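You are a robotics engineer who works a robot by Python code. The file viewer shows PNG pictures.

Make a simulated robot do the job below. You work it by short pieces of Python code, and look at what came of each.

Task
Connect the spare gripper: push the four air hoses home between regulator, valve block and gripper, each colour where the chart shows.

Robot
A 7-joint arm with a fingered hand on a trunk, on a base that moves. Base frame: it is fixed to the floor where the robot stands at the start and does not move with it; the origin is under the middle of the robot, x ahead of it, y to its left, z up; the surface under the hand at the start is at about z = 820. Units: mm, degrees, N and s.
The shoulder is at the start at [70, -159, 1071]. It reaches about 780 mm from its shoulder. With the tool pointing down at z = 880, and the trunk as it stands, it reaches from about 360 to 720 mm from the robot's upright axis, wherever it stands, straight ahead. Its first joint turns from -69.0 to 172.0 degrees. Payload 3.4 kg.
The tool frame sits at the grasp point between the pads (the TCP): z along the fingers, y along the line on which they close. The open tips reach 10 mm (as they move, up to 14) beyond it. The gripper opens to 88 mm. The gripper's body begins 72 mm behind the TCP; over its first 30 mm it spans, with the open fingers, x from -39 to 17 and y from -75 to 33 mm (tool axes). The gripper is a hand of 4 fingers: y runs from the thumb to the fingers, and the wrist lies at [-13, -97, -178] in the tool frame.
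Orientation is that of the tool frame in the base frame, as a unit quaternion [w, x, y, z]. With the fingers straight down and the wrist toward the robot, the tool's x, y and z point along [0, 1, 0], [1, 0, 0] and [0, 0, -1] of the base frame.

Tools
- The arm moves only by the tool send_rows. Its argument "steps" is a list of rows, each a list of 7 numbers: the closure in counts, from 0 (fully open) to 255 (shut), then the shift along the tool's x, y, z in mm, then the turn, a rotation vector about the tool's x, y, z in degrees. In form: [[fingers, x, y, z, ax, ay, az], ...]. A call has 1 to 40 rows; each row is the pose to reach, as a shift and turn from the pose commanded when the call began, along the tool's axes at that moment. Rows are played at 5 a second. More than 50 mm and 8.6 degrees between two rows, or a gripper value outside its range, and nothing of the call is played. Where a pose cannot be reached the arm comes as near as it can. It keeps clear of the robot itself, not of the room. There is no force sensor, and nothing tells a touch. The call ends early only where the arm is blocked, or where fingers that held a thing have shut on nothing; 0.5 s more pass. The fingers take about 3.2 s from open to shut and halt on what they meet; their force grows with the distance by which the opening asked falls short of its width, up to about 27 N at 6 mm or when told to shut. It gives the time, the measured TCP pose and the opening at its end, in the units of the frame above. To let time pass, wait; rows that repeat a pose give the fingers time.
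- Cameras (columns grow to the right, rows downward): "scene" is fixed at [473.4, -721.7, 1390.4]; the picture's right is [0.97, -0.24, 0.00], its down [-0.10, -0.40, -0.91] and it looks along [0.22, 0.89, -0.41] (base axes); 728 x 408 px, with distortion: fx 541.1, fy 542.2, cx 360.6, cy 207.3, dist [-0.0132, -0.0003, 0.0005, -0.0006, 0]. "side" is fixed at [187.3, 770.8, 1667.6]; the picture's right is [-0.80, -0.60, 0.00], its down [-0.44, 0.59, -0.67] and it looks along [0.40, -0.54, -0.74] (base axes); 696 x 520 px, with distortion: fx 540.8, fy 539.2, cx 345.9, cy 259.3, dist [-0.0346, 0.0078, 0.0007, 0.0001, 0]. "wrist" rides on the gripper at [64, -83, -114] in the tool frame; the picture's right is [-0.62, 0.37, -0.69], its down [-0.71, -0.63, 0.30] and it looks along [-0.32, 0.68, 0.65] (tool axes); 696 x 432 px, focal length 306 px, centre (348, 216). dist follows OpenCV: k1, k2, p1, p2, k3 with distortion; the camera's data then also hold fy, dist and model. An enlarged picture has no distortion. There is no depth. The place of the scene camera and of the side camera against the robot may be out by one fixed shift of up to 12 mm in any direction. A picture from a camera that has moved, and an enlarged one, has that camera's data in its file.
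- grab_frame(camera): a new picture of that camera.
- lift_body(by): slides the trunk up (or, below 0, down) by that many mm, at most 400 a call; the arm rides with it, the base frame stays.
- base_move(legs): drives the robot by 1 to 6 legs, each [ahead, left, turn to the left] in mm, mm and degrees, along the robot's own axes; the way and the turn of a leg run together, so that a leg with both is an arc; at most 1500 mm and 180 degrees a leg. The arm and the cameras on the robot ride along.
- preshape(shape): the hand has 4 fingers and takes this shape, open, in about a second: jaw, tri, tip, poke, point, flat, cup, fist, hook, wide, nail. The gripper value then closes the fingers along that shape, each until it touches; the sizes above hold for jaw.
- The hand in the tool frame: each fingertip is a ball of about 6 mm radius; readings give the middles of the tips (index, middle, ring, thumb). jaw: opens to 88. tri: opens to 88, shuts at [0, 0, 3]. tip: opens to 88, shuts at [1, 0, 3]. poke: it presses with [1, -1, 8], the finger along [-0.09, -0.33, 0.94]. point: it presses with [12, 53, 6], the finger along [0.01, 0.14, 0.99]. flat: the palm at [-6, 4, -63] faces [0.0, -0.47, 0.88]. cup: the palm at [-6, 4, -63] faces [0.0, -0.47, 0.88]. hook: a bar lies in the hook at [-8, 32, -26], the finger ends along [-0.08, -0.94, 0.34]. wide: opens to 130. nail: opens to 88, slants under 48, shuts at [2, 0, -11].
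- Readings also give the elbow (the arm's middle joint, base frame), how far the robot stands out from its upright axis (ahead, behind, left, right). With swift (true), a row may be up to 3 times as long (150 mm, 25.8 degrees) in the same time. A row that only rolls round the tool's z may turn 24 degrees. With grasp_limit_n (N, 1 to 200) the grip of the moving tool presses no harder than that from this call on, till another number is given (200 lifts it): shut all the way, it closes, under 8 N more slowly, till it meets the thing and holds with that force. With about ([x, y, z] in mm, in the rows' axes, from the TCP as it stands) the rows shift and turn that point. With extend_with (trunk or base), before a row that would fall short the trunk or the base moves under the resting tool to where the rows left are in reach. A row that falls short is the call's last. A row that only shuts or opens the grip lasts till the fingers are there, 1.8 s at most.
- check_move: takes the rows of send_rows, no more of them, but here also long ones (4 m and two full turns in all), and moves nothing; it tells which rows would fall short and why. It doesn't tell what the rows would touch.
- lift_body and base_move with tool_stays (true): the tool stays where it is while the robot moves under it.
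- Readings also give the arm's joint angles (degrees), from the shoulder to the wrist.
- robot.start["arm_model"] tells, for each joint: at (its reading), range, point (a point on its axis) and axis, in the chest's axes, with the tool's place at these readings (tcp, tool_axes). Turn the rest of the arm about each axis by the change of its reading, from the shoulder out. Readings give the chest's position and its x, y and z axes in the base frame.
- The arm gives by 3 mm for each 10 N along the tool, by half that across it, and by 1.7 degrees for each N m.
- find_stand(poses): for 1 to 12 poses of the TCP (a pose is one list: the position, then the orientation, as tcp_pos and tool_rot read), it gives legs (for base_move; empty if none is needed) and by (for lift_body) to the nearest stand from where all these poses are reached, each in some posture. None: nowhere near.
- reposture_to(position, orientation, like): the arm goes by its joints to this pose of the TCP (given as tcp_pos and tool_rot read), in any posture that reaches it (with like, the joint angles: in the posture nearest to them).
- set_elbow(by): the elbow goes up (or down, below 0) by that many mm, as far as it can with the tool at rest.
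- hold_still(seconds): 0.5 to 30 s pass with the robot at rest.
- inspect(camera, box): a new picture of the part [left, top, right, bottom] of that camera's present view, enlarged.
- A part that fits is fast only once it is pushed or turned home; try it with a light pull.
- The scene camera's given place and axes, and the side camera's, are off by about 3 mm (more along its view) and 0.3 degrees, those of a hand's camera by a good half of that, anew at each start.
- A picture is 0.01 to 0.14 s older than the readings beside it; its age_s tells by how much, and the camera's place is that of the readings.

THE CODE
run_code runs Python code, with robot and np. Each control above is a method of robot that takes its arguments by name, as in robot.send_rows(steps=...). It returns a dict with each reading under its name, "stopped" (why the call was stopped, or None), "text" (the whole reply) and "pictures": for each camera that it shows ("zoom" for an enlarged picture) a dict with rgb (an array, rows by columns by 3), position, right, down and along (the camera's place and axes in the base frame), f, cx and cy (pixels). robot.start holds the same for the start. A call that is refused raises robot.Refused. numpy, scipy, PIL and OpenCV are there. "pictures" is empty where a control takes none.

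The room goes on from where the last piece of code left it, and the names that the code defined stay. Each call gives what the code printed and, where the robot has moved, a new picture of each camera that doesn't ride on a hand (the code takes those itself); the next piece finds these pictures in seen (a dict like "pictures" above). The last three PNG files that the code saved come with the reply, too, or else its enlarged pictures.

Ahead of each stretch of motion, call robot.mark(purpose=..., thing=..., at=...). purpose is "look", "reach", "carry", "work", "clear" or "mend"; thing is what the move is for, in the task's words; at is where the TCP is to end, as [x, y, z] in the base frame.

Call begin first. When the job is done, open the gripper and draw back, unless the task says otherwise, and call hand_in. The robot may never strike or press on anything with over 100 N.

Request:
begin()

```text
The code runs in /workdir/runs/start0.
t: 0.0
tcp_pos: [410.0, 203.3, 1215.3]
tool_rot: [0.001, 0.707, 0.707, 0.0]
grip_width: 87.6
shape: jaw
fingertips: [[4.9, 49.5, 1.6], [-9.2, 50.0, 3.1], [-23.1, 49.9, 0.6], [0.1, -49.7, 0.4]]
joint angles: [142.4, -12.7, 91.0, 55.0, 103.8, 96.6, -111.4]
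elbow: [232.2, -68.8, 1282.4]
trunk travel left (down, up): [-694.0, 146.0]
robot x, y, heading: [-1.7, 2.9, -0.3]
stands out: [474.0, 225.0, 287.0, 222.0]
chest position: [0.5, -0.1, 1071.0]
chest axes: [[1.0, 0.0, -0.0004], [0.0, 1.0, 0.0001], [0.0004, -0.0001, 1.0]]
at 0 s; pictures: scene, side
```

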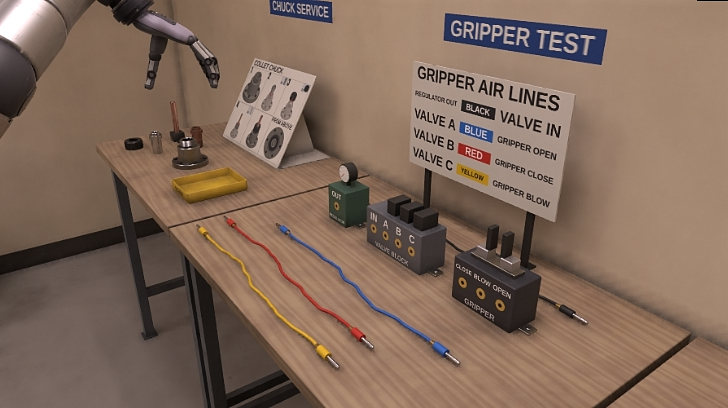

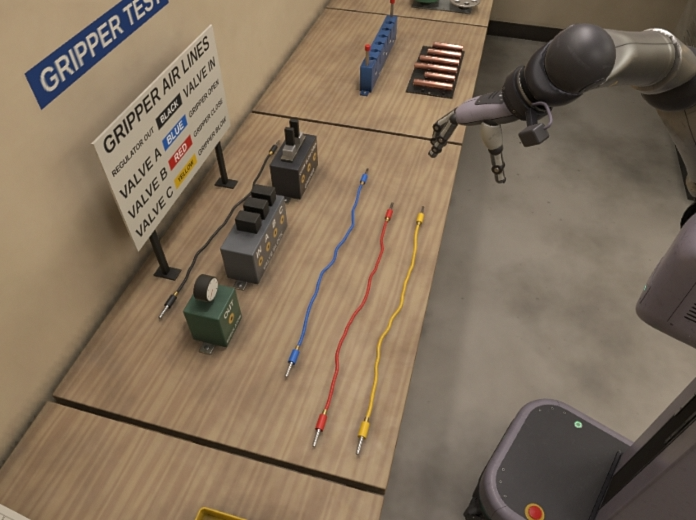

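```python
import numpy as np, cv2
from PIL import Image
print(robot.start.keys())
print(robot.start['arm_model'])
for k,v in robot.start['pictures'].items():
    print(k,{a:b for a,b in v.items() if a!='rgb'})
z1=robot.inspect(camera='scene',box=[310,150,560,340])
z2=robot.inspect(camera='scene',box=[400,50,600,230])
z3=robot.grab_frame(camera='wrist')
def save(r,name,k=None):
    p=r['pictures'] if 'pictures' in r else r
    k=k or list(p.keys())[0]
    Image.fromarray(np.asarray(p[k]['rgb']).astype(np.uint8)).save(name)
    return p[k]
for z,n in [(z1,'a.png'),(z2,'b.png'),(z3,'c.png')]:
    p=save(z,n); print({a:b for a,b in p.items() if a!='rgb'},p['rgb'].shape)
```

```text
dict_keys(['stopped', 'text', 't', 'tcp_pos', 'tool_rot', 'grip_width', 'shape', 'fingertips', 'joint angles', 'elbow', 'trunk travel left (down, up)', 'robot x, y, heading', 'stands out', 'chest position', 'chest axes', 'pictures', 'arm_model'])
{'at': [142.42, -12.68, 90.98, 55.02, 103.77, 96.57, -111.36], 'range': [[-66.0, 170.0], [-23.0, 147.0], [-147.0, 147.0], [2.0, 144.0], [-164.0, 164.0], [-115.0, 115.0], [-172.0, 172.0]], 'point': [[69.6, -92.1, 0.3], [69.6, -158.7, 0.3], [119.5, -140.3, 65.2], [231.7, -69.5, 212.0], [268.7, 6.2, 261.7], [312.4, 190.1, 323.2], [345.5, 190.1, 279.2]], 'axis': [[0.0, -1.0, 0.0001], [0.7927, 0.0, -0.6096], [0.5947, 0.2195, 0.7734], [-0.7903, -0.0167, 0.6125], [0.2202, 0.9251, 0.3093], [-0.7435, 0.3645, -0.5607], [0.6021, 0.0, -0.7984]], 'slides': [False, False, False, False, False, False, False], 'tcp': [409.4, 202.7, 145.4], 'tool_axes': [[0.0002, 1.0, 0.0001], [1.0, -0.0002, 0.0004], [0.0004, 0.0001, -1.0]]}
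scene {'position': array([ 473.4, -721.7, 1390.4]), 'right': array([ 0.9703, -0.2417,  0.    ]), 'down': array([-0.099 , -0.3975, -0.9122]), 'along': array([ 0.2205,  0.8852, -0.4097]), 'f': 541.1, 'cx': 360.6, 'cy': 207.3, 'fy': 542.2, 'dist': array([-0.0132, -0.0003,  0.0005, -0.0006,  0.    ]), 'model': 'radial', 'age_s': 0.093}
wrist {'position': array([ 327.1,  266. , 1329.9]), 'right': array([ 0.367 , -0.6209,  0.6926]), 'down': array([-0.6302, -0.7137, -0.3059]), 'along': array([ 0.6842, -0.3241, -0.6532]), 'f': 306.3, 'cx': 348.0, 'cy': 216.0, 'age_s': 0.021}
side {'position': array([ 187.3,  770.8, 1667.6]), 'right': array([-0.8007, -0.5991,  0.    ]), 'down': array([-0.4435,  0.5927, -0.6724]), 'along': array([ 0.4028, -0.5383, -0.7402]), 'f': 540.8, 'cx': 345.9, 'cy': 259.3, 'fy': 539.2, 'dist': array([-0.0346,  0.0078,  0.0007,  0.0001,  0.    ]), 'model': 'radial', 'age_s': 0.087}
{'position': array([ 473.4, -721.7, 1390.4]), 'right': array([ 0.9703, -0.2417,  0.    ]), 'down': array([-0.099 , -0.3975, -0.9122]), 'along': array([ 0.2205,  0.8852, -0.4097]), 'f': 1163.4, 'cx': 203.3, 'cy': 123.1, 'age_s': 0.093} (409, 728, 3)
{'position': array([ 473.4, -721.7, 1390.4]), 'right': array([ 0.9703, -0.2417,  0.    ]), 'down': array([-0.099 , -0.3975, -0.9122]), 'along': array([ 0.2205,  0.8852, -0.4097]), 'f': 1225.5, 'cx': 46.9, 'cy': 357.3, 'age_s': 0.093} (409, 728, 3)
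{'position': array([ 327.1,  266. , 1329.9]), 'right': array([ 0.367 , -0.6209,  0.6926]), 'down': array([-0.6302, -0.7137, -0.3059]), 'along': array([ 0.6842, -0.3241, -0.6532]), 'f': 306.3, 'cx': 348.0, 'cy': 216.0, 'age_s': 0.021} (432, 696, 3)
at 0 s; pictures: a.png, b.png, c.png
```

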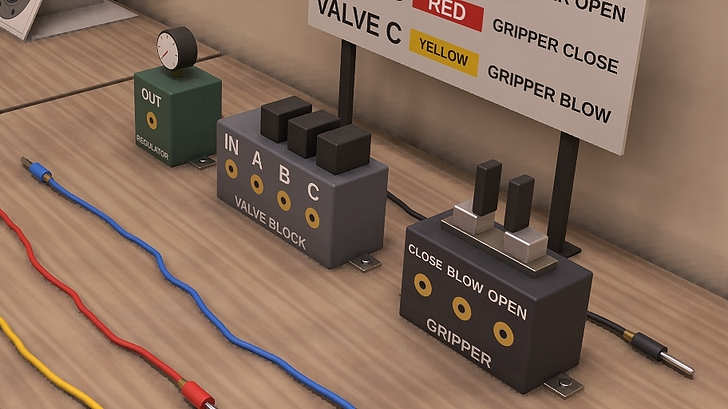

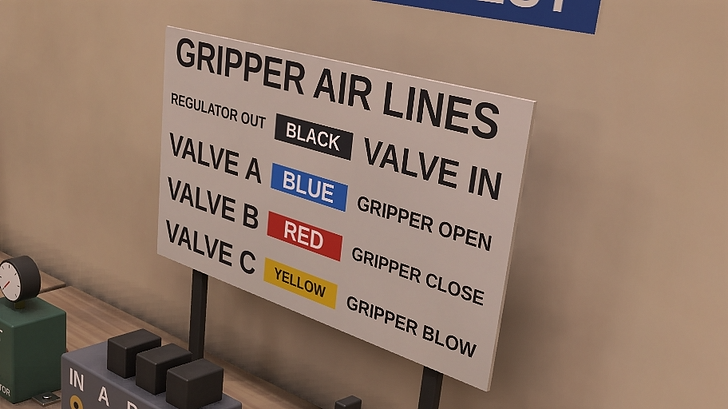

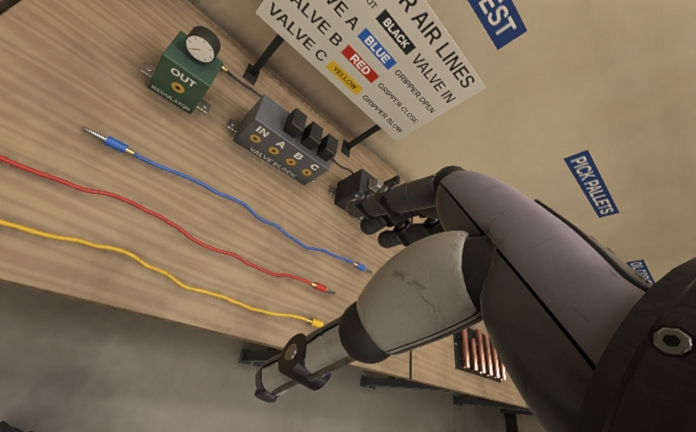

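```python
from scipy.spatial.transform import Rotation as Rot
np.set_printoptions(precision=2,suppress=True,linewidth=160)
def ray(p,u,v):
    fx=p['f']; fy=p.get('fy',fx)
    if 'dist' in p and p['dist'] is not None:
        K=np.array([[fx,0,p['cx']],[0,fy,p['cy']],[0,0,1]])
        x,y=cv2.undistortPoints(np.array([[[u,v]]],float),K,np.array(p['dist'],float))[0,0]
    else: x,y=(u-p['cx'])/fx,(v-p['cy'])/fy
    d=np.array(p['right'])*x+np.array(p['down'])*y+np.array(p['along'])
    return np.array(p['position'],float),d/np.linalg.norm(d)
def proj(p,X):
    X=np.atleast_2d(X)-np.array(p['position'])
    c=np.stack([X@p['right'],X@p['down'],X@p['along']],1)
    fx=p['f']; fy=p.get('fy',fx)
    K=np.array([[fx,0,p['cx']],[0,fy,p['cy']],[0,0,1]])
    d=np.array(p['dist'],float) if p.get('dist') is not None else np.zeros(5)
    return cv2.projectPoints(c,np.zeros(3),np.zeros(3),K,d)[0].reshape(-1,2)
def onz(p,u,v,z):
    o,d=ray(p,u,v); return o+d*(z-o[2])/d[2]
def onx(p,u,v,x):
    o,d=ray(p,u,v); return o+d*(x-o[0])/d[0]
def tri(*obs):
    A=np.zeros((3,3));b=np.zeros(3);rs=[ray(*o) for o in obs]
    for o,d in rs:
        M=np.eye(3)-np.outer(d,d);A+=M;b+=M@o
    X=np.linalg.solve(A,b)
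    return X,[round(float(np.linalg.norm(np.cross(X-o,d))),2) for o,d in rs]
Z={}
def zoom(cam,box,name):
    r=robot.inspect(camera=cam,box=[int(round(b)) for b in box]); p=save(r,name+'.png'); Z[name]=p; return p
zoom('scene',[320,175,440,243],'s1')
zoom('scene',[345,205,465,273],'s2')
zoom('scene',[430,258,550,326],'s3')
```

```text
at 0 s; pictures: s1.png, s2.png, s3.png
```

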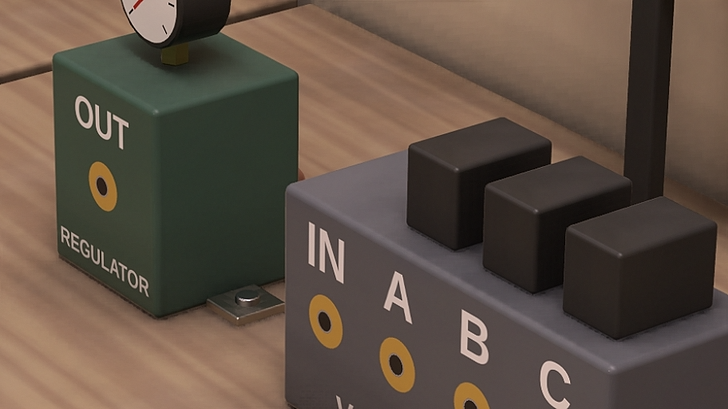

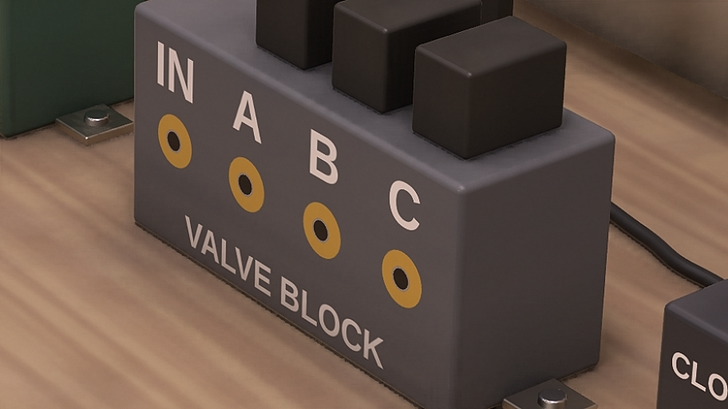

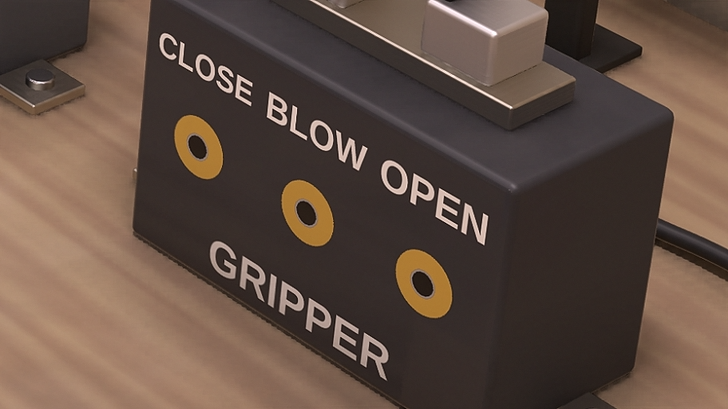

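```python
zoom('side',[150,268,266,355],'d1')
zoom('side',[195,195,311,282],'d2')
zoom('side',[240,112,356,199],'d3')
```

```text
at 0 s; pictures: d1.png, d2.png, d3.png
```

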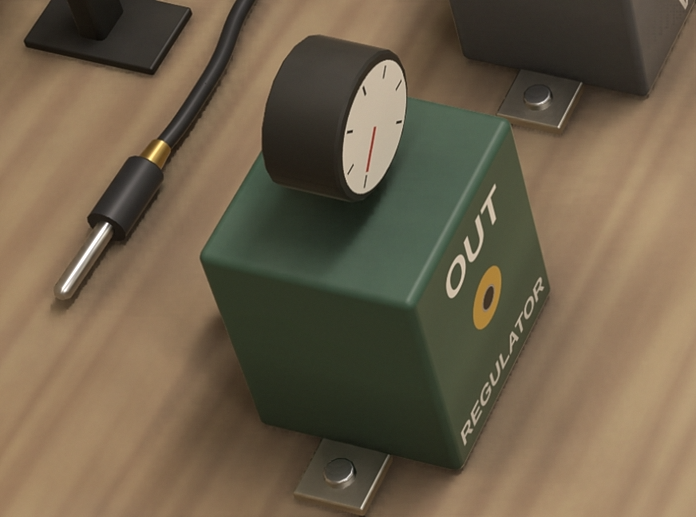

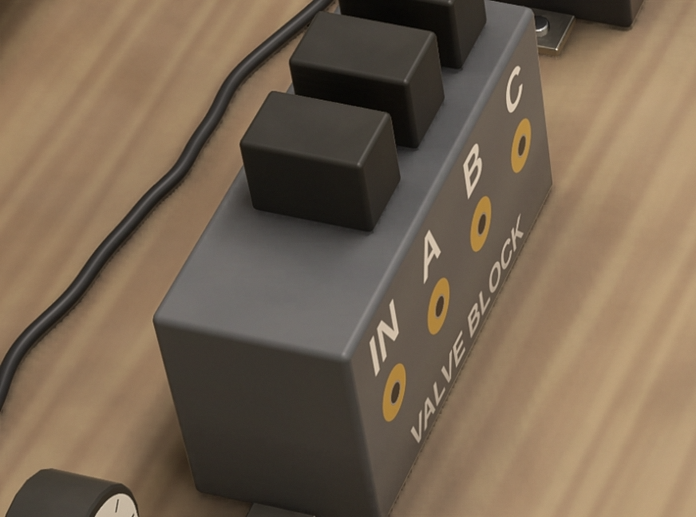

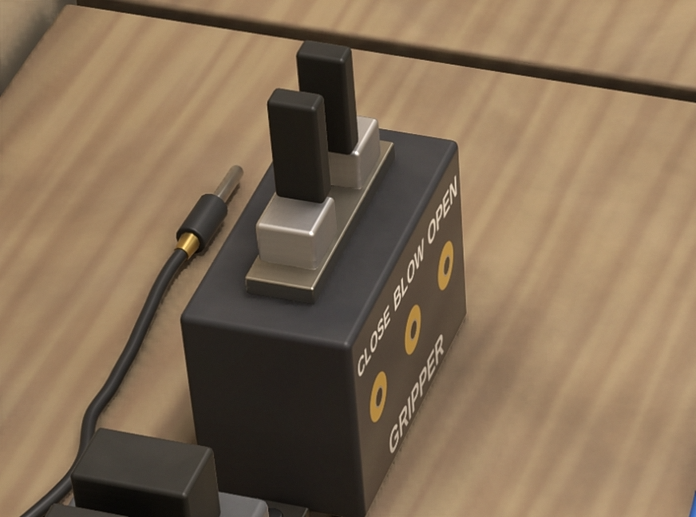

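```python
def ringfit(p,u,v,r=45,show=False):
    im=np.asarray(p['rgb']).astype(float)
    s=im[...,0]-im[...,2]
    hsv=cv2.cvtColor(np.asarray(p['rgb']).astype(np.uint8),cv2.COLOR_RGB2HSV)
    u,v=int(u),int(v)
    y0,y1,x0,x1=max(v-r,0),v+r,max(u-r,0),u+r
    sub=s[y0:y1,x0:x1]
    up=cv2.resize(sub,None,fx=4,fy=4,interpolation=cv2.INTER_CUBIC)
    hi=np.percentile(sub,97)
    m=(up>0.55*hi).astype(np.uint8)
    cs,_=cv2.findContours(m,cv2.RETR_EXTERNAL,cv2.CHAIN_APPROX_NONE)
    best=None
    for c in cs:
        if len(c)<30: continue
        e=cv2.fitEllipse(c); cu,cv_=(e[0][0]+.5)/4-.5+x0,(e[0][1]+.5)/4-.5+y0
        d=np.hypot(cu-u,cv_-v)
        if best is None or d<best[0]: best=(d,cu,cv_,e[1][0]/4,e[1][1]/4,e[2])
    return best[1:]
obs={'OUT':[('s1',102,186),('d1',487,297)],'IN':[('s2',174,141),('d2',394,392)],'A':[('s2',246,184),('d2',438,305)],'B':[('s2',322,231),('d2',480,223)],'C':[('s2',401,278),('d2',521,145)],
'CLOSE':[('s3',198,146),('d3',378,397)],'BLOW':[('s3',307,213),('d3',412,329)],'OPEN':[('s3',423,284),('d3',446,265)]}
port={};pobs={}
for k,o in obs.items():
    oo=[];
    for n,u,v in o:
        f=ringfit(Z[n],u,v,38); oo.append((Z[n],f[0],f[1])); 
    X,e=tri(*oo); port[k]=X;pobs[k]=oo
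    print(k,X,e,np.array(f), f[3]/Z[n]['f']*((X-Z[n]['position'])@Z[n]['along']))
zoom('side',[270,335,386,422],'d4')
zoom('side',[285,390,401,477],'d5')
zoom('side',[335,155,451,242],'d6')
```

```text
OUT [702.17 430.48 867.46] [0.69, 0.69] [486.75 297.08  23.3   65.55  14.83] 20.201968173855768
IN [756.01 294.29 867.04] [0.54, 0.54] [393.77 391.92  19.93  59.43  12.28] 20.056693095213397
A [771.41 255.37 866.9 ] [0.49, 0.49] [438.07 305.64  19.04  57.96  11.57] 20.054846726173714
B [786.78 216.43 866.81] [0.46, 0.46] [480.3  223.41  18.08  56.61  11.05] 20.067665675529813
C [802.17 177.48 866.68] [0.4, 0.4] [520.58 145.11  17.33  55.42  10.53] 20.11918707413708
CLOSE [854.56  44.96 866.5 ] [0.33, 0.33] [377.89 396.36  15.01  51.83   9.19] 20.39322062515603
BLOW [870.67   4.11 866.44] [0.32, 0.32] [412.32 329.18  14.51  51.03   8.91] 20.538413967068582
OPEN [886.75 -36.67 866.39] [0.3, 0.3] [445.2  265.07  14.02  50.41   8.82] 20.737099874370873
at 0 s; pictures: d4.png, d5.png, d6.png
```

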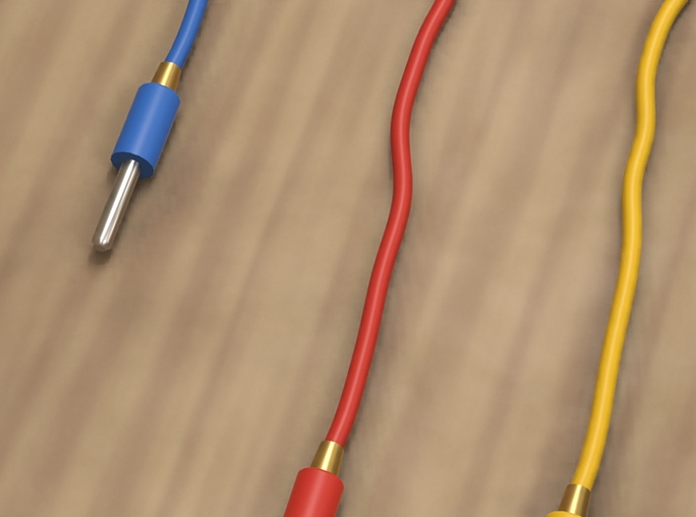

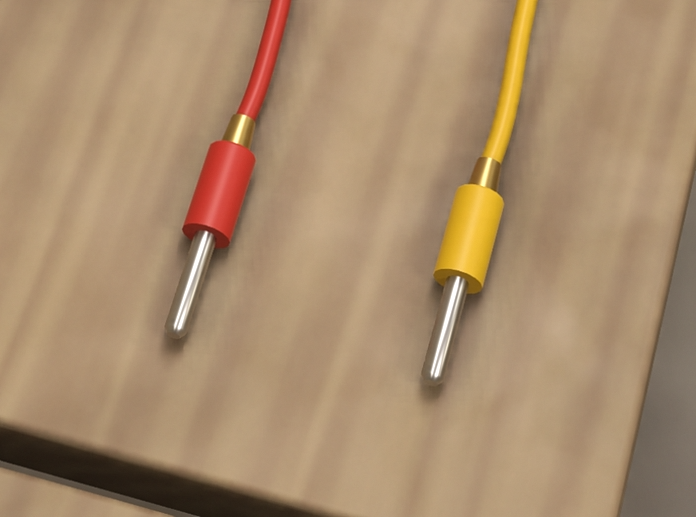

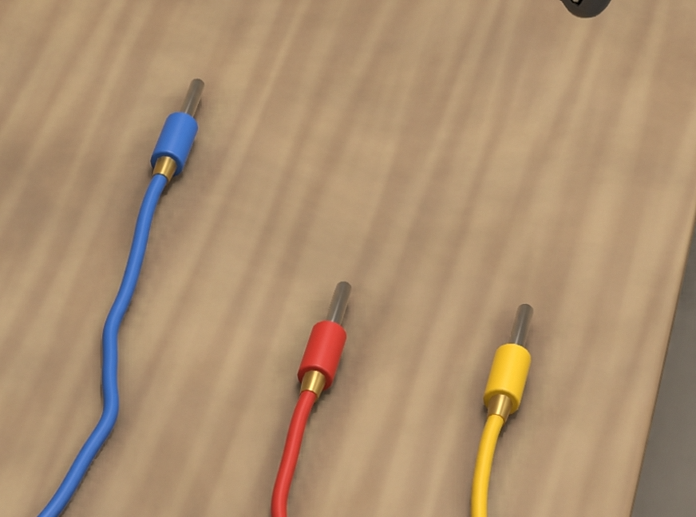

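```python
zoom('scene',[185,195,305,263],'s4')
zoom('scene',[290,312,410,380],'s5')
zoom('scene',[390,315,510,383],'s6')
```

```text
at 0 s; pictures: s4.png, s5.png, s6.png
```

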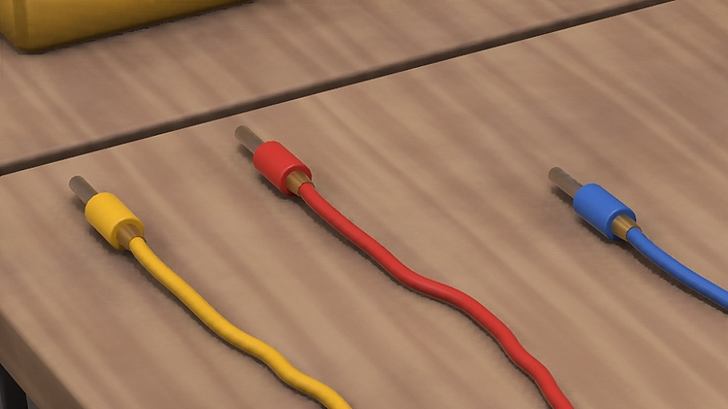

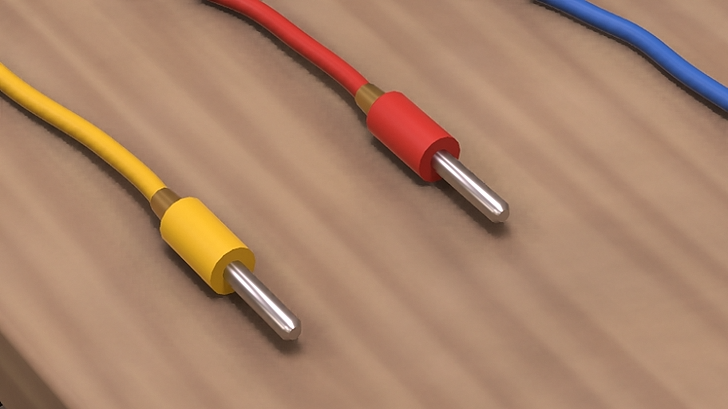

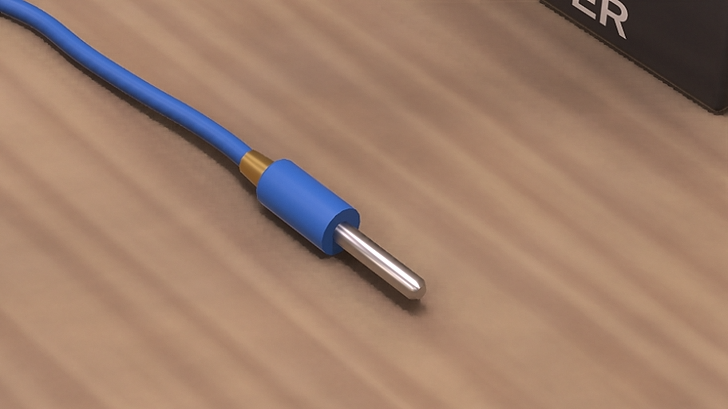

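```python
zoom('scene',[520,280,640,348],'s7')
S=robot.start['pictures']['scene'];D=robot.start['pictures']['side'];W0=robot.start['pictures']['wrist']
def T(a,ua,va,b,ub,vb):
    a=Z[a] if isinstance(a,str) else a; b=Z[b] if isinstance(b,str) else b
    return tri((a,ua,va),(b,ub,vb))
pl={'yL':[('s4',74,181,'d5',431,381),('s4',113,220,'d5',469,238),('s4',137,243,'d5',491,160)],
'rL':[('s4',240,131,'d5',175,334),('s4',282,168,'d5',219,195),('s4',306,188,'d5',246,117)],
'bL':[('s4',553,172,'d4',101,246),('s4',604,211,'d4',146,130),('s4',633,234,'d4',173,65)],
'yR':[('s5',294,333,'d6',527,306),('s5',208,245,'d6',508,379),('s5',161,198,'d6',495,419)],
'rR':[('s5',503,215,'d6',345,284),('s5',414,136,'d6',323,355),('s5',364,93,'d6',308,395)],
'bR':[('s6',420,292,'d6',199,81),('s6',308,207,'d6',174,144),('s6',247,160,'d6',160,178)]}
PL={}
for k,v in pl.items():
    r=[T(*x) for x in v]; PL[k]=[x[0] for x in r]
    d=r[0][0]-r[2][0]
    print(k,r,'len',np.linalg.norm(d),'tip-c',np.linalg.norm(r[0][0]-r[1][0]),'ang',np.degrees(np.arctan2(d[1],d[0])))
print('reg corner',T('s1',156,113,'d1',508,119),T('s1',55,57,'d1',413,305),T('s1',298,72,'d1',330,85))
print('valve corner',T('s2',463,191,'d2',530,7),T('s1',287,186,'d2',347,360))
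print('grip corner',T('s3',511,191,'d3',456,142),T('s3',673,110,'d3',300,115))
print('sign',T(S,415,61,D,93,141),T(S,575,94,D,213,24),T(S,555,222,D,229,138),T(S,409,162,D,137,250))
for u,v in [(385,492),(462,145),(53,398),(251,111)]: print(onz(D,u,v,820))
print('black L',onz(Z['d1'],62,295,828),onz(Z['d1'],126,198,828),onz(Z['d1'],163,143,828))
print('black R',onz(Z['d3'],238,168,828),onz(Z['d3'],202,222,828),onz(Z['d3'],182,253,828))
print(proj(W0,np.array(list(port.values()))))
```

```text
yL [(array([377.35, 484.81, 829.66]), [1.73, 1.73]), (array([392.64, 446.01, 829.67]), [1.65, 1.65]), (array([401.4 , 423.62, 829.73]), [1.31, 1.31])] len 65.74857939905499 tip-c 41.706287097090495 ang 111.45819278225648
rL [(array([440.89, 516.03, 829.77]), [1.28, 1.28]), (array([456.33, 477.6 , 829.4 ]), [1.28, 1.28]), (array([464.72, 454.99, 830.31]), [1.09, 1.09])] len 65.52657982288748 tip-c 41.41611804865486 ang 111.32605953654136
bL [(array([559.46, 446.74, 830.  ]), [0.9, 0.9]), (array([574.94, 408.25, 829.65]), [0.86, 0.86]), (array([583.29, 385.59, 829.92]), [0.89, 0.89])] len 65.63058050827982 tip-c 41.490330158986865 ang 111.290927354074
yR [(array([599.24, -78.34, 828.6 ]), [0.62, 0.62]), (array([584.  , -39.02, 828.24]), [0.34, 0.34]), (array([575.7 , -17.  , 828.57]), [0.88, 0.88])] len 65.70041818565984 tip-c 42.16404348192366 ang -69.00727236203343
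rR [(array([663.02, -46.41, 828.71]), [0.59, 0.59]), (array([647.74,  -7.65, 828.5 ]), [0.31, 0.31]), (array([639.16,  14.63, 828.82]), [0.88, 0.88])] len 65.53782944359097 tip-c 41.6606333399904 ang -68.64266443114028
bR [(array([ 782.13, -115.62,  828.91]), [0.48, 0.48]), (array([766.98, -76.4 , 828.34]), [0.45, 0.45]), (array([758.12, -54.57, 829.11]), [0.74, 0.74])] len 65.5947793102332 tip-c 42.04749991040251 ang -68.53594175665437
reg corner (array([716.86, 397.17, 910.72]), [0.64, 0.64]) (array([690.21, 463.54, 910.29]), [0.28, 0.28]) (array([775.56, 419.33, 910.44]), [3.26, 3.26])
valve corner (array([813.35, 153.71, 910.04]), [0.66, 0.66]) (array([747.42, 318.78, 910.44]), [0.05, 0.05])
grip corner (array([896.47, -58.95, 909.65]), [0.7, 0.7]) (array([959.26, -34.49, 910.81]), [0.11, 0.11])
sign (array([ 894.45,  459.52, 1191.63]), [0.33, 0.33]) (array([1043.39,   71.68, 1191.28]), [0.64, 0.64]) (array([1047.95,   86.94,  935.25]), [12.02, 12.02]) (array([891.7 , 461.37, 952.44]), [2.74, 2.74])
[312.25 504.15 820.  ]
[ 648.18 -355.44  820.  ]
[860.03 718.94 820.  ]
[1206.01 -141.    820.  ]
black L [839.1  495.38 828.  ] [853.19 456.45 828.  ] [861.31 433.32 828.  ]
black R [1039.36  -75.19  828.  ] [1025.36  -35.73  828.  ] [1017.33  -13.91  828.  ]
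[[175.41  87.33]
 [253.63 138.25]
 [272.16 150.31]
 [289.33 161.49]
 [305.29 171.89]
 [352.11 202.3 ]
 [364.58 210.4 ]
 [376.25 218.  ]]
at 0 s; pictures: s7.png
```

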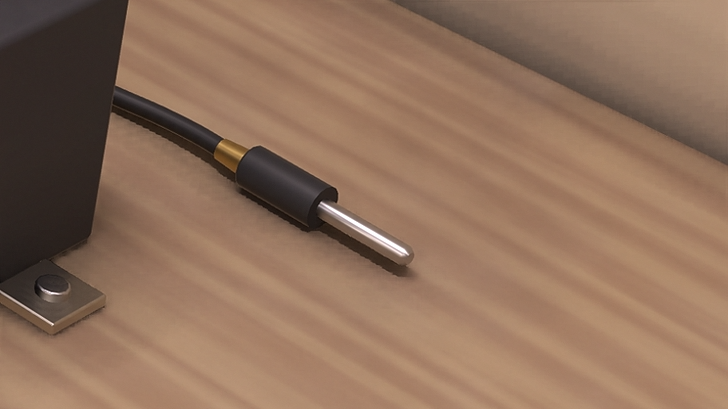

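```python
P=np.array(list(port.values()))
d=P[0]-P[-1]; ang=np.degrees(np.arctan2(d[1],d[0]))-90; print(ang)
Rb=Rot.from_euler('z',ang,degrees=True).as_matrix()   # bench->base
toB=lambda X:np.asarray(X)@Rb
fromB=lambda X:np.asarray(X)@Rb.T
for k in port: print(k,toB(port[k]))
for k in PL: print(k,toB(PL[k][1]))
print('kR',[ (toB(x[0]),x[1]) for x in (T('s7',408,256,'d3',238,168),T('s7',286,187,'d3',202,222))])
for z in (200,250,300,350,400): print(z,onz(D,535,402,z),onz(D,482,480,z),onz(D,640,455,z),onz(D,505,440,z))
for z in (800,900,1000): print(z,onz(D,640,310,z),onz(D,660,235,z))
print('edges',[toB(onz(D,u,v,821.5)) for u,v in [(385,492),(462,145),(53,398),(251,111)]])
print('foot',[toB(onz(Z['d1'],u,v,826)) for u,v in [(25,41),(153,68),(191,9)]])
print('leg',toB(onz(S,150,337,0)))
zoom('scene',[95,0,275,101],'h1')
zoom('side',[415,70,575,190],'h2')
zoom('scene',[60,190,448,408],'h3')
```

```text
21.559975581110322
OUT [811.23 142.33 867.46]
IN [811.26  -4.12 867.04]
A [811.28 -45.97 866.9 ]
B [811.26 -87.83 866.81]
C [ 811.26 -129.71  866.68]
CLOSE [ 811.3  -272.22  866.5 ]
BLOW [ 811.27 -316.13  866.44]
OPEN [ 811.23 -359.96  866.39]
yL [529.06 270.52 829.67]
rL [599.91 276.49 829.4 ]
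bL [684.74 168.41 829.65]
yR [ 528.8  -250.9   828.24]
rR [ 599.61 -245.15  828.5 ]
bR [ 685.24 -352.9   828.34]
kR [(array([ 937.81, -449.41,  829.69]), [0.21, 0.21]), (array([ 939.41, -408.05,  829.26]), [0.33, 0.33])]
200 [ 192.3  -173.36  200.  ] [212.03 127.49 200.  ] [-111.97 -196.35  200.  ] [212.08 -12.24 200.  ]
250 [ 192.13 -141.2   250.  ] [211.18 149.41 250.  ] [-101.77 -163.4   250.  ] [211.24  14.43 250.  ]
300 [ 191.96 -109.03  300.  ] [210.34 171.33 300.  ] [ -91.58 -130.45  300.  ] [210.39  41.11 300.  ]
350 [191.79 -76.86 350.  ] [209.5  193.24 350.  ] [-81.38 -97.5  350.  ] [209.55  67.79 350.  ]
400 [191.62 -44.7  400.  ] [208.66 215.16 400.  ] [-71.18 -64.55 400.  ] [208.7   94.47 400.  ]
800 [ 102.13 -104.62  800.  ] [ 129.72 -351.03  800.  ]
900 [111.95  -3.72 900.  ] [ 136.35 -221.73  900.  ]
1000 [ 121.76   97.18 1000.  ] [ 142.99  -92.43 1000.  ]
edges [array([475.64, 354.65, 821.5 ]), array([ 472.18, -566.61,  821.5 ]), array([1062.98,  353.12,  821.5 ]), array([1068.73, -572.15,  821.5 ])]
foot [array([1028.9 ,   56.52,  826.  ]), array([980.25,  55.97, 826.  ]), array([980.07,  27.91, 826.  ])]
leg [ 520.51 1122.34    0.  ]
at 0 s; pictures: h1.png, h2.png, h3.png
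```

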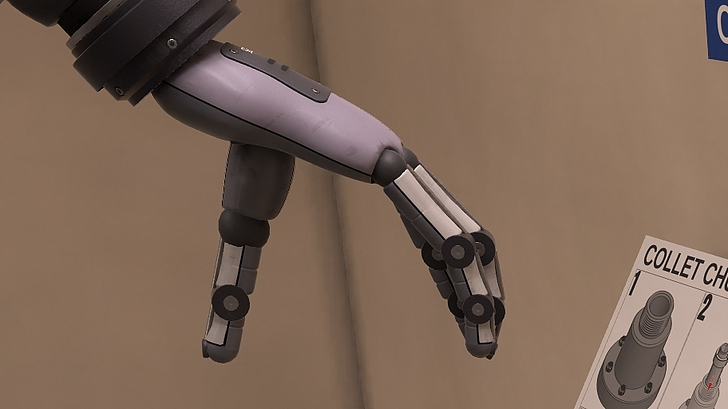

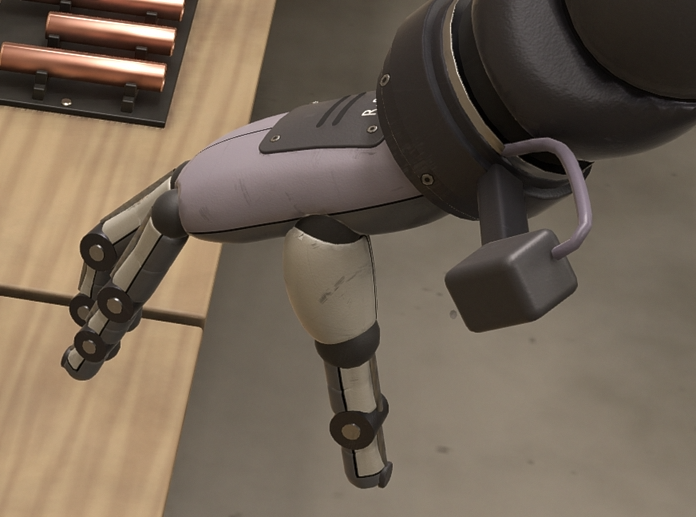

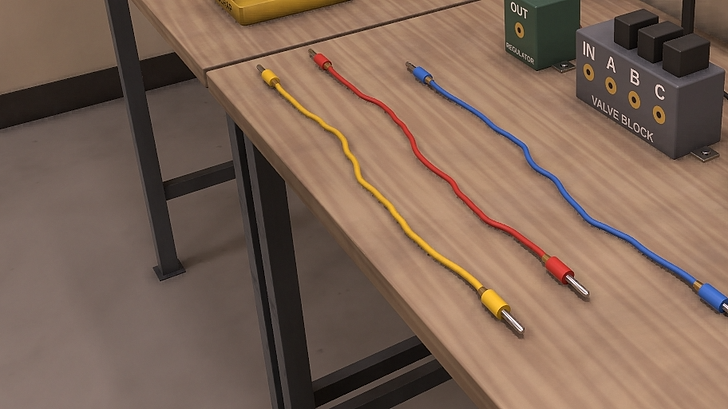

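```python
def Rq(q): return Rot.from_quat([q[1],q[2],q[3],q[0]]).as_matrix()
def qR(R): q=Rot.from_matrix(R).as_quat(); return [float(q[3]),float(q[0]),float(q[1]),float(q[2])]
st=robot.start
p0=np.array(st['tcp_pos']);R0=Rq(st['tool_rot'])
tips=p0+np.array(st['fingertips'])@R0.T
def overlay(p,pts,name,rad=None,col=(0,255,0)):
    im=np.ascontiguousarray(np.asarray(p['rgb']).astype(np.uint8)).copy()
    pts=np.atleast_2d(pts)
    for X,uv in zip(pts,proj(p,pts)):
        c=(int(round(uv[0]*16)),int(round(uv[1]*16)))
        cv2.circle(im,c,24,col,-1,cv2.LINE_AA,4)
        if rad: cv2.circle(im,c,int(16*rad*p['f']/((X-p['position'])@p['along'])),col,1,cv2.LINE_AA,4)
    Image.fromarray(im).save(name)
def zat(cam,X,name,w=None,ref=None):
    c=ref if ref is not None else {'scene':S,'side':D}[cam]
    H,Wd=c['rgb'].shape[:2]
    w=w or Wd/6; h=w*H/Wd
    u,v=proj(c,X)[0]
    u=np.clip(u,w/2,Wd-w/2);v=np.clip(v,h/2,H-h/2)
    return zoom(cam,[u-w/2,v-h/2,u+w/2,v+h/2],name)
a=zat('scene',p0+[0,0,30],'h1');b=zat('side',p0+[0,0,30],'h2')
overlay(a,tips,'h1.png',6);overlay(b,np.vstack([tips,W0['position']]),'h2.png',6)
print(proj(a,tips),proj(b,tips))
w=zoom('wrist',[150,70,330,182],'w1'); overlay(w,P[:5],'w1.png')
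for k in ['OUT','IN','A','B','C']:
    uv=proj(w,port[k])[0]; f=ringfit(w,uv[0]+6,uv[1],38); o,dd=ray(w,f[0],f[1]); v=port[k]-o; print(k,uv,f[:2],(v@dd)*dd-v)
```

```text
[[567.37 310.81]
 [570.14 326.12]
 [569.04 326.86]
 [186.38 327.93]] [[127.29 305.81]
 [155.01 281.5 ]
 [186.01 245.27]
 [521.13 452.13]]
OUT [98.81 66.74] (107.69134521484375, 67.6223030090332) [ 2.3  -2.08  1.15]
IN [400.57 263.18] (407.0179786682129, 264.3526382446289) [ 1.52 -2.29  1.29]
A [472.03 309.71] (478.0779457092285, 311.0250053405762) [ 1.32 -2.37  1.34]
B [538.28 352.84] (543.9716033935547, 354.2969551086426) [ 1.12 -2.43  1.39]
C [599.84 392.94] (605.2761917114258, 394.629825592041) [ 0.9  -2.54  1.43]
at 0 s; pictures: h1.png, h2.png, w1.png
```

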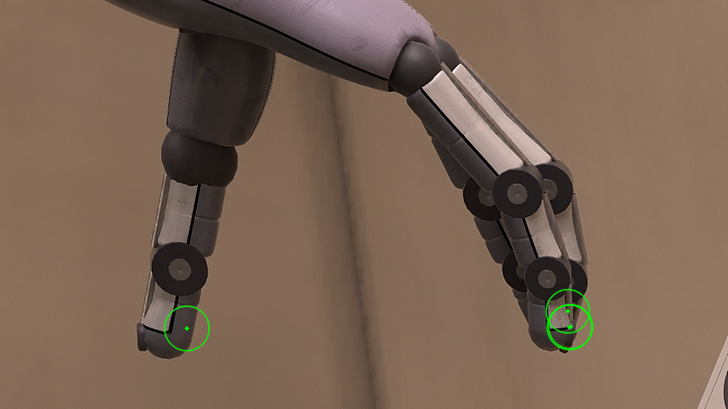

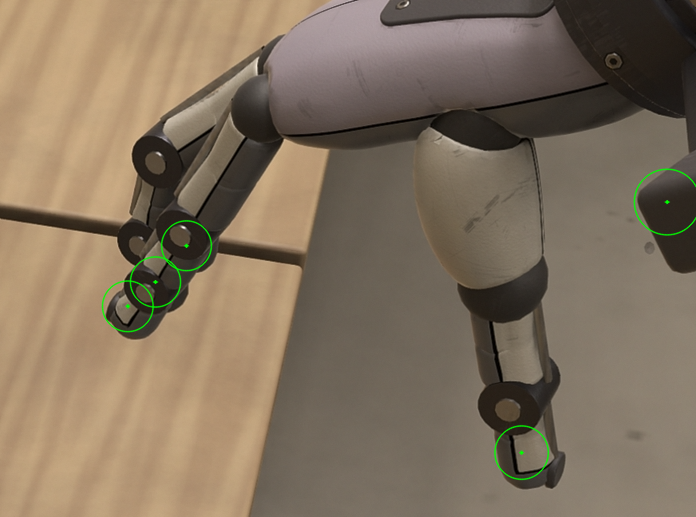

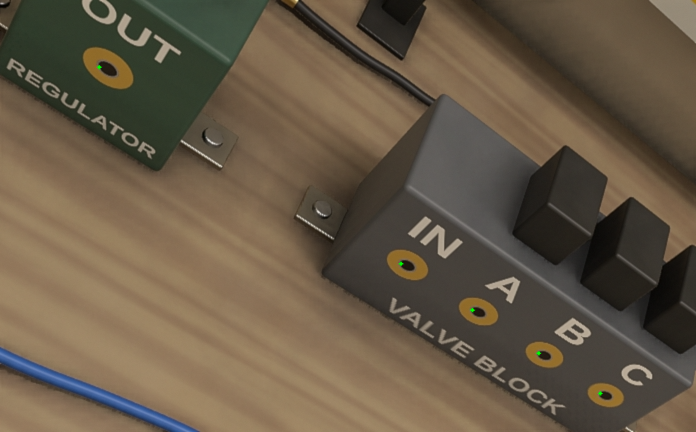

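```python
from scipy.optimize import least_squares
AM=robot.start['arm_model']
q_at=np.array(AM['at']);QR=np.array(AM['range']);AP=np.array(AM['point']);AA=np.array(AM['axis']);AA/=np.linalg.norm(AA,axis=1)[:,None]
TA=np.array(AM['tool_axes']).T
def rod(a,t):
    K=np.array([[0,-a[2],a[1]],[a[2],0,-a[0]],[-a[1],a[0],0]]);return np.eye(3)+np.sin(t)*K+(1-np.cos(t))*K@K
def fk(q):
    R=np.eye(3);t=np.zeros(3);pts=[]
    for i in range(7):
        pts.append(R@AP[i]+t)
        Ri=rod(AA[i],np.radians(q[i]-q_at[i])); t=t+R@(AP[i]-Ri@AP[i]); R=R@Ri
    return R@np.array(AM['tcp'])+t,R@TA,np.array(pts)
Rz=lambda a:Rot.from_euler('z',a,degrees=True).as_matrix()
Ry=lambda a:Rot.from_euler('y',a,degrees=True).as_matrix()
Rx=lambda a:Rot.from_euler('x',a,degrees=True).as_matrix()
def toolB(head,tilt=0,roll=0):
    # bench frame; head: heading of the plug axis (tool +x side); tilt: hand leans back to -x; roll about plug axis
    return Rz(head)@Rx(180)@Rx(roll)@Ry(tilt)
def ik(pB,RB,stand,q0=None,n=1,mid=0.02):
    Rc=Rz(stand[2]);c=np.array([stand[0],stand[1],stand[3]])
    p=Rc.T@(np.array(pB)-c);R=Rc.T@RB
    out=[]
    for k in range(n):
        s=np.array(q0,float) if (k==0 and q0 is not None) else np.random.uniform(QR[:,0],QR[:,1])
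        s=np.clip(s,QR[:,0]+.1,QR[:,1]-.1)
        def f(q):
            a,b,_=fk(q); u=(q-QR.mean(1))/(np.diff(QR,axis=1)[:,0]/2)
            return np.r_[a-p,200*Rot.from_matrix(b@R.T).as_rotvec(),1.0*u**4,0.002*(q-s)*(q0 is not None and k==0)]
        r=least_squares(f,s,bounds=(QR[:,0],QR[:,1]),max_nfev=60)
        e=np.linalg.norm(r.fun[:6]); m=np.minimum(r.x-QR[:,0],QR[:,1]-r.x).min()
        out.append((round(e,1),round(m),np.round(r.x),np.round(Rc@fk(r.x)[2][3]+c)))
    return out
print(toolB(0,15)@np.array([-13,-97,-178]),toolB(0,15,20)@np.array([-13,-97,-178]),toolB(0,15)@np.array([64,-83,-114]),toolB(0,15,20)@np.array([64,-83,-114]))
import time;t=time.time()
for stand in [(210,150,0,1150),(210,0,0,1150)]:
    print(stand)
    for nm,p,R in [('bL',(685,168,832),toolB(90,15)),('rL',(600,276,832),toolB(90,15)),('yL',(529,270,832),toolB(90,15)),('A',(797,-46,870),toolB(0,15)),('A20',(797,-46,870),toolB(0,15,25)),('OUT',(797,142,870),toolB(0,15,25)),('OPEN',(797,-360,870),toolB(0,15)),('bR',(685,-353,832),toolB(-90,15)),('yR',(529,-250,832),toolB(-90,15)),('kR',(939,-408,832),toolB(90,0)),('kL',(961,112,832),toolB(90,0))]:
        o=ik(p,R,stand,q_at,6); print(nm,o[0],'| best',max(o,key=lambda x:x[1]-10*x[0]))
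print(time.time()-t)
```

```text
[-58.63  97.   168.57] [-58.63  33.5  191.58] [ 32.31  83.   126.68] [ 32.31  34.67 147.43]
(210, 150, 0, 1150)
bL (np.float64(0.0), 31, array([100.,  28.,  49., 113.,  32.,  48., -57.]), array([ 537., -119., 1177.])) | best (np.float64(0.0), 31, array([100.,  28.,  49., 113.,  32.,  48., -57.]), array([ 537., -119., 1177.]))
rL (np.float64(0.0), 28, array([ 93.,   9.,  58., 116.,  34.,  68., -46.]), array([ 560.,  -29., 1150.])) | best (np.float64(0.0), 28, array([ 93.,   9.,  58., 116.,  34.,  68., -46.]), array([ 560.,  -29., 1150.]))
yL (np.float64(0.0), 17, array([ 91.,   6.,  57., 127.,  31.,  80., -37.]), array([ 560.,  -13., 1139.])) | best (np.float64(0.0), 17, array([ 91.,   6.,  57., 127.,  31.,  80., -37.]), array([ 560.,  -13., 1139.]))
A (np.float64(0.0), 41, array([107.,  20.,  39.,  79.,  82.,  74., -25.]), array([ 543.,  -88., 1207.])) | best (np.float64(0.0), 41, array([107.,  20.,  39.,  79.,  82.,  74., -25.]), array([ 543.,  -88., 1207.]))
A20 (np.float64(0.0), 53, array([104.,  38.,  51.,  82.,  87.,  62., -36.]), array([ 511., -164., 1191.])) | best (np.float64(0.0), 53, array([104.,  38.,  51.,  82.,  87.,  62., -36.]), array([ 511., -164., 1191.]))
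OUT (np.float64(0.0), 35, array([ 98.,  12.,  59.,  72.,  90.,  70., -21.]), array([ 557.,  -43., 1176.])) | best (np.float64(0.0), 35, array([ 98.,  12.,  59.,  72.,  90.,  70., -21.]), array([ 557.,  -43., 1176.]))
OPEN (np.float64(0.0), 51, array([102.,  47.,  35.,  53.,  81.,  50., -65.]), array([ 482., -203., 1168.])) | best (np.float64(0.0), 51, array([102.,  47.,  35.,  53.,  81.,  50., -65.]), array([ 482., -203., 1168.]))
bR (np.float64(15.7), 9, array([ 79.,  32.,  32.,  11., 125.,  96., -19.]), array([ 516., -143., 1080.])) | best (np.float64(15.7), 9, array([ 79.,  32.,  32.,  11., 125.,  96., -19.]), array([ 516., -143., 1080.]))
yR (np.float64(0.0), 37, array([124.,  54.,  10.,  98., 112.,  78.,  24.]), array([ 436., -231., 1221.])) | best (np.float64(0.0), 37, array([124.,  54.,  10.,  98., 112.,  78.,  24.]), array([ 436., -231., 1221.]))
kR (np.float64(108.7), 9, array([ 80.,  34.,  -2.,  11.,  45., -27., -59.]), array([ 503., -165., 1081.])) | best (np.float64(108.7), 9, array([ 80.,  34.,  -2.,  11.,  45., -27., -59.]), array([ 503., -165., 1081.]))
kL (np.float64(29.1), 9, array([  77.,   -5.,   69.,   11.,   90.,   34., -153.]), array([ 547.,   41., 1080.])) | best (np.float64(29.1), 9, array([  77.,   -5.,   69.,   11.,   90.,   34., -153.]), array([ 547.,   41., 1080.]))
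(210, 0, 0, 1150)
bL (np.float64(0.0), 26, array([ 91.,   3.,  61.,  93.,  43.,  57., -60.]), array([ 560., -146., 1142.])) | best (np.float64(0.0), 26, array([ 91.,   3.,  61.,  93.,  43.,  57., -60.]), array([ 560., -146., 1142.]))
rL (np.float64(0.0), 10, array([ 73., -13.,  76.,  84.,  33.,  77., -65.]), array([ 531.,  -67., 1064.])) | best (np.float64(0.0), 11, array([ 43., -12., 101.,  84.,   5.,  86., -91.]), array([467., -71., 960.]))
yL (np.float64(0.0), 9, array([ 67., -14.,  76.,  95.,  28.,  88., -59.]), array([ 521.,  -65., 1042.])) | best (np.float64(0.0), 10, array([ 62., -13.,  79.,  95.,  23.,  90., -63.]), array([ 513.,  -70., 1022.]))
A (np.float64(0.0), 23, array([ 99.,   0.,  49.,  63.,  87.,  85., -23.]), array([ 559., -137., 1174.])) | best (np.float64(0.0), 23, array([ 99.,   0.,  49.,  63.,  87.,  85., -23.]), array([ 559., -137., 1174.]))
A20 (np.float64(0.0), 41, array([101.,  18.,  56.,  76.,  90.,  67., -23.]), array([ 552., -220., 1185.])) | best (np.float64(0.0), 41, array([101.,  18.,  56.,  76.,  90.,  67., -23.]), array([ 552., -220., 1185.]))
OUT (np.float64(0.0), 5, array([ 82., -18.,  81.,  33.,  74.,  83., -29.]), array([ 535.,  -47., 1112.])) | best (np.float64(0.0), 5, array([ 82., -18.,  81.,  33.,  74.,  83., -29.]), array([ 535.,  -47., 1112.]))
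OPEN (np.float64(0.0), 52, array([109.,  39.,  33.,  77.,  75.,  63., -40.]), array([ 503., -322., 1203.])) | best (np.float64(0.0), 52, array([109.,  39.,  33.,  77.,  75.,  63., -40.]), array([ 503., -322., 1203.]))
bR (np.float64(0.0), 21, array([ 95.,  31.,  35.,  51., 123.,  94.,  11.]), array([ 529., -289., 1149.])) | best (np.float64(0.0), 21, array([ 95.,  31.,  35.,  51., 123.,  94.,  11.]), array([ 529., -289., 1149.]))
yR (np.float64(0.0), 35, array([113.,  43.,  29., 109., 117.,  78.,  48.]), array([ 486., -339., 1213.])) | best (np.float64(0.0), 35, array([113.,  43.,  29., 109., 117.,  78.,  48.]), array([ 486., -339., 1213.]))
kR (np.float64(60.6), 0, array([  78.,   37.,   77.,   31.,   90.,   27., -172.]), array([ 513., -305., 1092.])) | best (np.float64(48.7), 9, array([ 75.,  29.,  84.,  11., -64., -32., -28.]), array([ 528., -271., 1081.]))
kL (np.float64(64.9), 6, array([  76.,  -17.,   75.,   11.,   68.,   35., -133.]), array([ 529.,  -51., 1079.])) | best (np.float64(64.9), 6, array([  76.,  -17.,   75.,   11.,   68.,   35., -133.]), array([ 529.,  -51., 1079.]))
7.110599994659424
at 0 s; pictures: none, as the robot has not moved
```

```python
poses=[('bL',(685,168,832),toolB(90,12)),('rL',(600,276,832),toolB(90,12)),('yL',(529,270,832),toolB(90,12)),('A',(797,-46,870),toolB(0,12,12)),('OUT',(797,142,870),toolB(0,12,15)),('OPEN',(797,-360,870),toolB(0,12,12)),('bR',(685,-353,832),toolB(-90,12)),('yR',(529,-250,832),toolB(-90,12)),('kL',(961,112,832),toolB(90,8,10))]
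for stand in [(200,60,0,1120),(200,30,15,1120),(200,0,25,1120),(200,-30,35,1120),(230,0,40,1100),(200,30,15,1071),(260,180,15,1071),(240,150,25,1071)]:
    s=''
    for nm,p,R in poses:
        o=ik(p,R,stand,[100,28,49,90,60,60,-40],1)[0]
        w=Rz(stand[2]).T@(np.array(p)+R@[-13,-97,-178]-[stand[0],stand[1],0])
        s+=f' {nm}:{o[0]:.0f}/{o[1]}/x{w[0]:.0f}'
    print(stand,s)
```

```text
(200, 60, 0, 1120)  bL:0/37/x388 rL:0/20/x303 yL:0/16/x232 A:0/38/x547 OUT:0/9/x547 OPEN:0/53/x547 bR:0/15/x582 yR:0/33/x426 kL:64/9/x696
(200, 30, 15, 1120)  bL:0/35/x398 rL:0/27/x343 yL:0/22/x273 A:0/43/x524 OUT:0/27/x570 OPEN:0/48/x443 bR:0/22/x476 yR:0/25/x352 kL:36/9/x684
(200, 0, 25, 1120)  bL:0/32/x402 rL:0/31/x370 yL:0/25/x303 A:0/43/x502 OUT:0/34/x577 OPEN:0/36/x369 bR:0/25/x399 yR:0/20/x301 kL:23/9/x662
(200, -30, 35, 1120)  bL:0/30/x403 rL:0/35/x395 yL:0/30/x334 A:0/41/x473 OUT:0/35/x575 OPEN:0/20/x293 bR:0/25/x320 yR:0/17/x251 kL:11/9/x630
(230, 0, 40, 1100)  bL:0/15/x350 rL:0/25/x355 yL:0/19/x296 A:0/23/x405 OUT:0/38/x519 OPEN:0/11/x203 bR:0/16/x228 yR:0/13/x175 kL:0/45/x558
(200, 30, 15, 1071)  bL:0/31/x398 rL:0/27/x343 yL:0/22/x273 A:0/40/x524 OUT:0/27/x570 OPEN:0/38/x443 bR:0/20/x476 yR:0/17/x352 kL:31/9/x684
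(260, 180, 15, 1071)  bL:0/2/x301 rL:0/1/x247 yL:25/0/x177 A:0/29/x428 OUT:0/38/x474 OPEN:0/41/x346 bR:0/22/x379 yR:0/17/x255 kL:0/30/x587
(240, 150, 25, 1071)  bL:0/3/x302 rL:0/2/x271 yL:19/0/x204 A:0/19/x402 OUT:0/38/x477 OPEN:0/12/x269 bR:0/26/x300 yR:0/15/x202 kL:0/32/x562
at 0 s; pictures: none, as the robot has not moved
```

```python
last={}
def upd(r,show=True):
    last.clear(); last.update(r)
    if show:
        pB,RB=cur()
        print('stopped',r.get('stopped'),'t',r['t'],'tcpB',pB,'w',r['grip_width'],'q',r['joint angles'],'\n tips',r['fingertips'],'elbowB',toB(r['elbow']),'xaxis',RB[:,0],'zaxis',RB[:,2])
    return r
def cur(): return toB(last['tcp_pos']),Rb.T@Rq(last['tool_rot'])
def mark(purpose,thing,pB): robot.mark(purpose=purpose,thing=thing,at=[round(float(x),1) for x in fromB(pB)])
def leg(n,l,h):
    x,y,t=last['robot x, y, heading']; g=fromB([n,l,0]); th=h+ang-t
    d=Rz(t+th/2).T@(g-[x,y,0]); s=np.sinc(np.radians(th/2)/np.pi)
    return [float(d[0]/s),float(d[1]/s),float(th)]
upd(robot.start)
mark('reach','blue hose',[685,168,832])
L=leg(200,20,18);print(L)
r=upd(robot.base_move(legs=[L]));print(r['text'])
r=upd(robot.preshape(shape='tri'))
p=np.array(r['tcp_pos']);R=Rq(r['tool_rot']);tips=p+np.array(r['fingertips'])@R.T
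a=zat('scene',p+[0,0,40],'h1',160);b=zat('side',p+[0,0,40],'h2',140)
overlay(a,tips,'h1.png',6);overlay(b,tips,'h2.png',6)
W1=save(robot.grab_frame(camera='wrist'),'w.png')
```

```text
stopped None t 0.0 tcpB [ 456.02   38.41 1215.3 ] w 87.6 q [142.4, -12.7, 91.0, 55.0, 103.8, 96.6, -111.4] 
 tips [[4.9, 49.5, 1.6], [-9.2, 50.0, 3.1], [-23.1, 49.9, 0.6], [0.1, -49.7, 0.4]] elbowB [ 190.67 -149.31 1282.4 ] xaxis [ 0.37  0.93 -0.  ] zaxis [ 0. -0. -1.]
[203.92751335118407, 23.90081998690228, 39.85997558111032]
stopped None t 2.4 tcpB [ 523.2   340.14 1217.4 ] w 87.9 q [142.5, -12.7, 91.0, 55.0, 103.8, 96.6, -111.3] 
 tips [[4.9, 49.5, 1.6], [-9.2, 50.0, 3.1], [-23.1, 49.9, 0.6], [0.1, -49.7, 0.4]] elbowB [ 441.98   26.54 1283.2 ] xaxis [-0.32  0.95  0.  ] zaxis [ 0.  0. -1.]
t: 2.4
tcp_pos: [361.6, 508.6, 1217.4]
tool_rot: [0.0, 0.421, 0.907, 0.0]
grip_width: 87.9
shape: jaw
fingertips: [[4.9, 49.5, 1.6], [-9.2, 50.0, 3.1], [-23.1, 49.9, 0.6], [0.1, -49.7, 0.4]]
joint angles: [142.5, -12.7, 91.0, 55.0, 103.8, 96.6, -111.3]
elbow: [401.3, 187.1, 1283.2]
trunk travel left (down, up): [-694.0, 146.0]
robot x, y, heading: [180.6, 88.1, 40.2]
stands out: [473.0, 240.0, 286.0, 240.0]
chest position: [178.4, 88.2, 1071.8]
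chest axes: [[0.7642, 0.645, 0.0007], [-0.645, 0.7642, 0.0006], [-0.0001, -0.0009, 1.0]]
stopped None t 3.3 tcpB [ 523.81  341.4  1216.1 ] w 86.4 q [142.4, -12.7, 91.0, 55.0, 103.8, 96.6, -111.3] 
 tips [[6.6, 49.8, 2.1], [-6.5, 50.0, 2.9], [-21.3, -6.3, -41.0], [0.1, -49.7, 0.4]] elbowB [ 441.98   26.54 1283.2 ] xaxis [-0.32  0.95  0.  ] zaxis [ 0.  0. -1.]
at 3 s; pictures: scene, side, h1.png, h2.png, w.png
```

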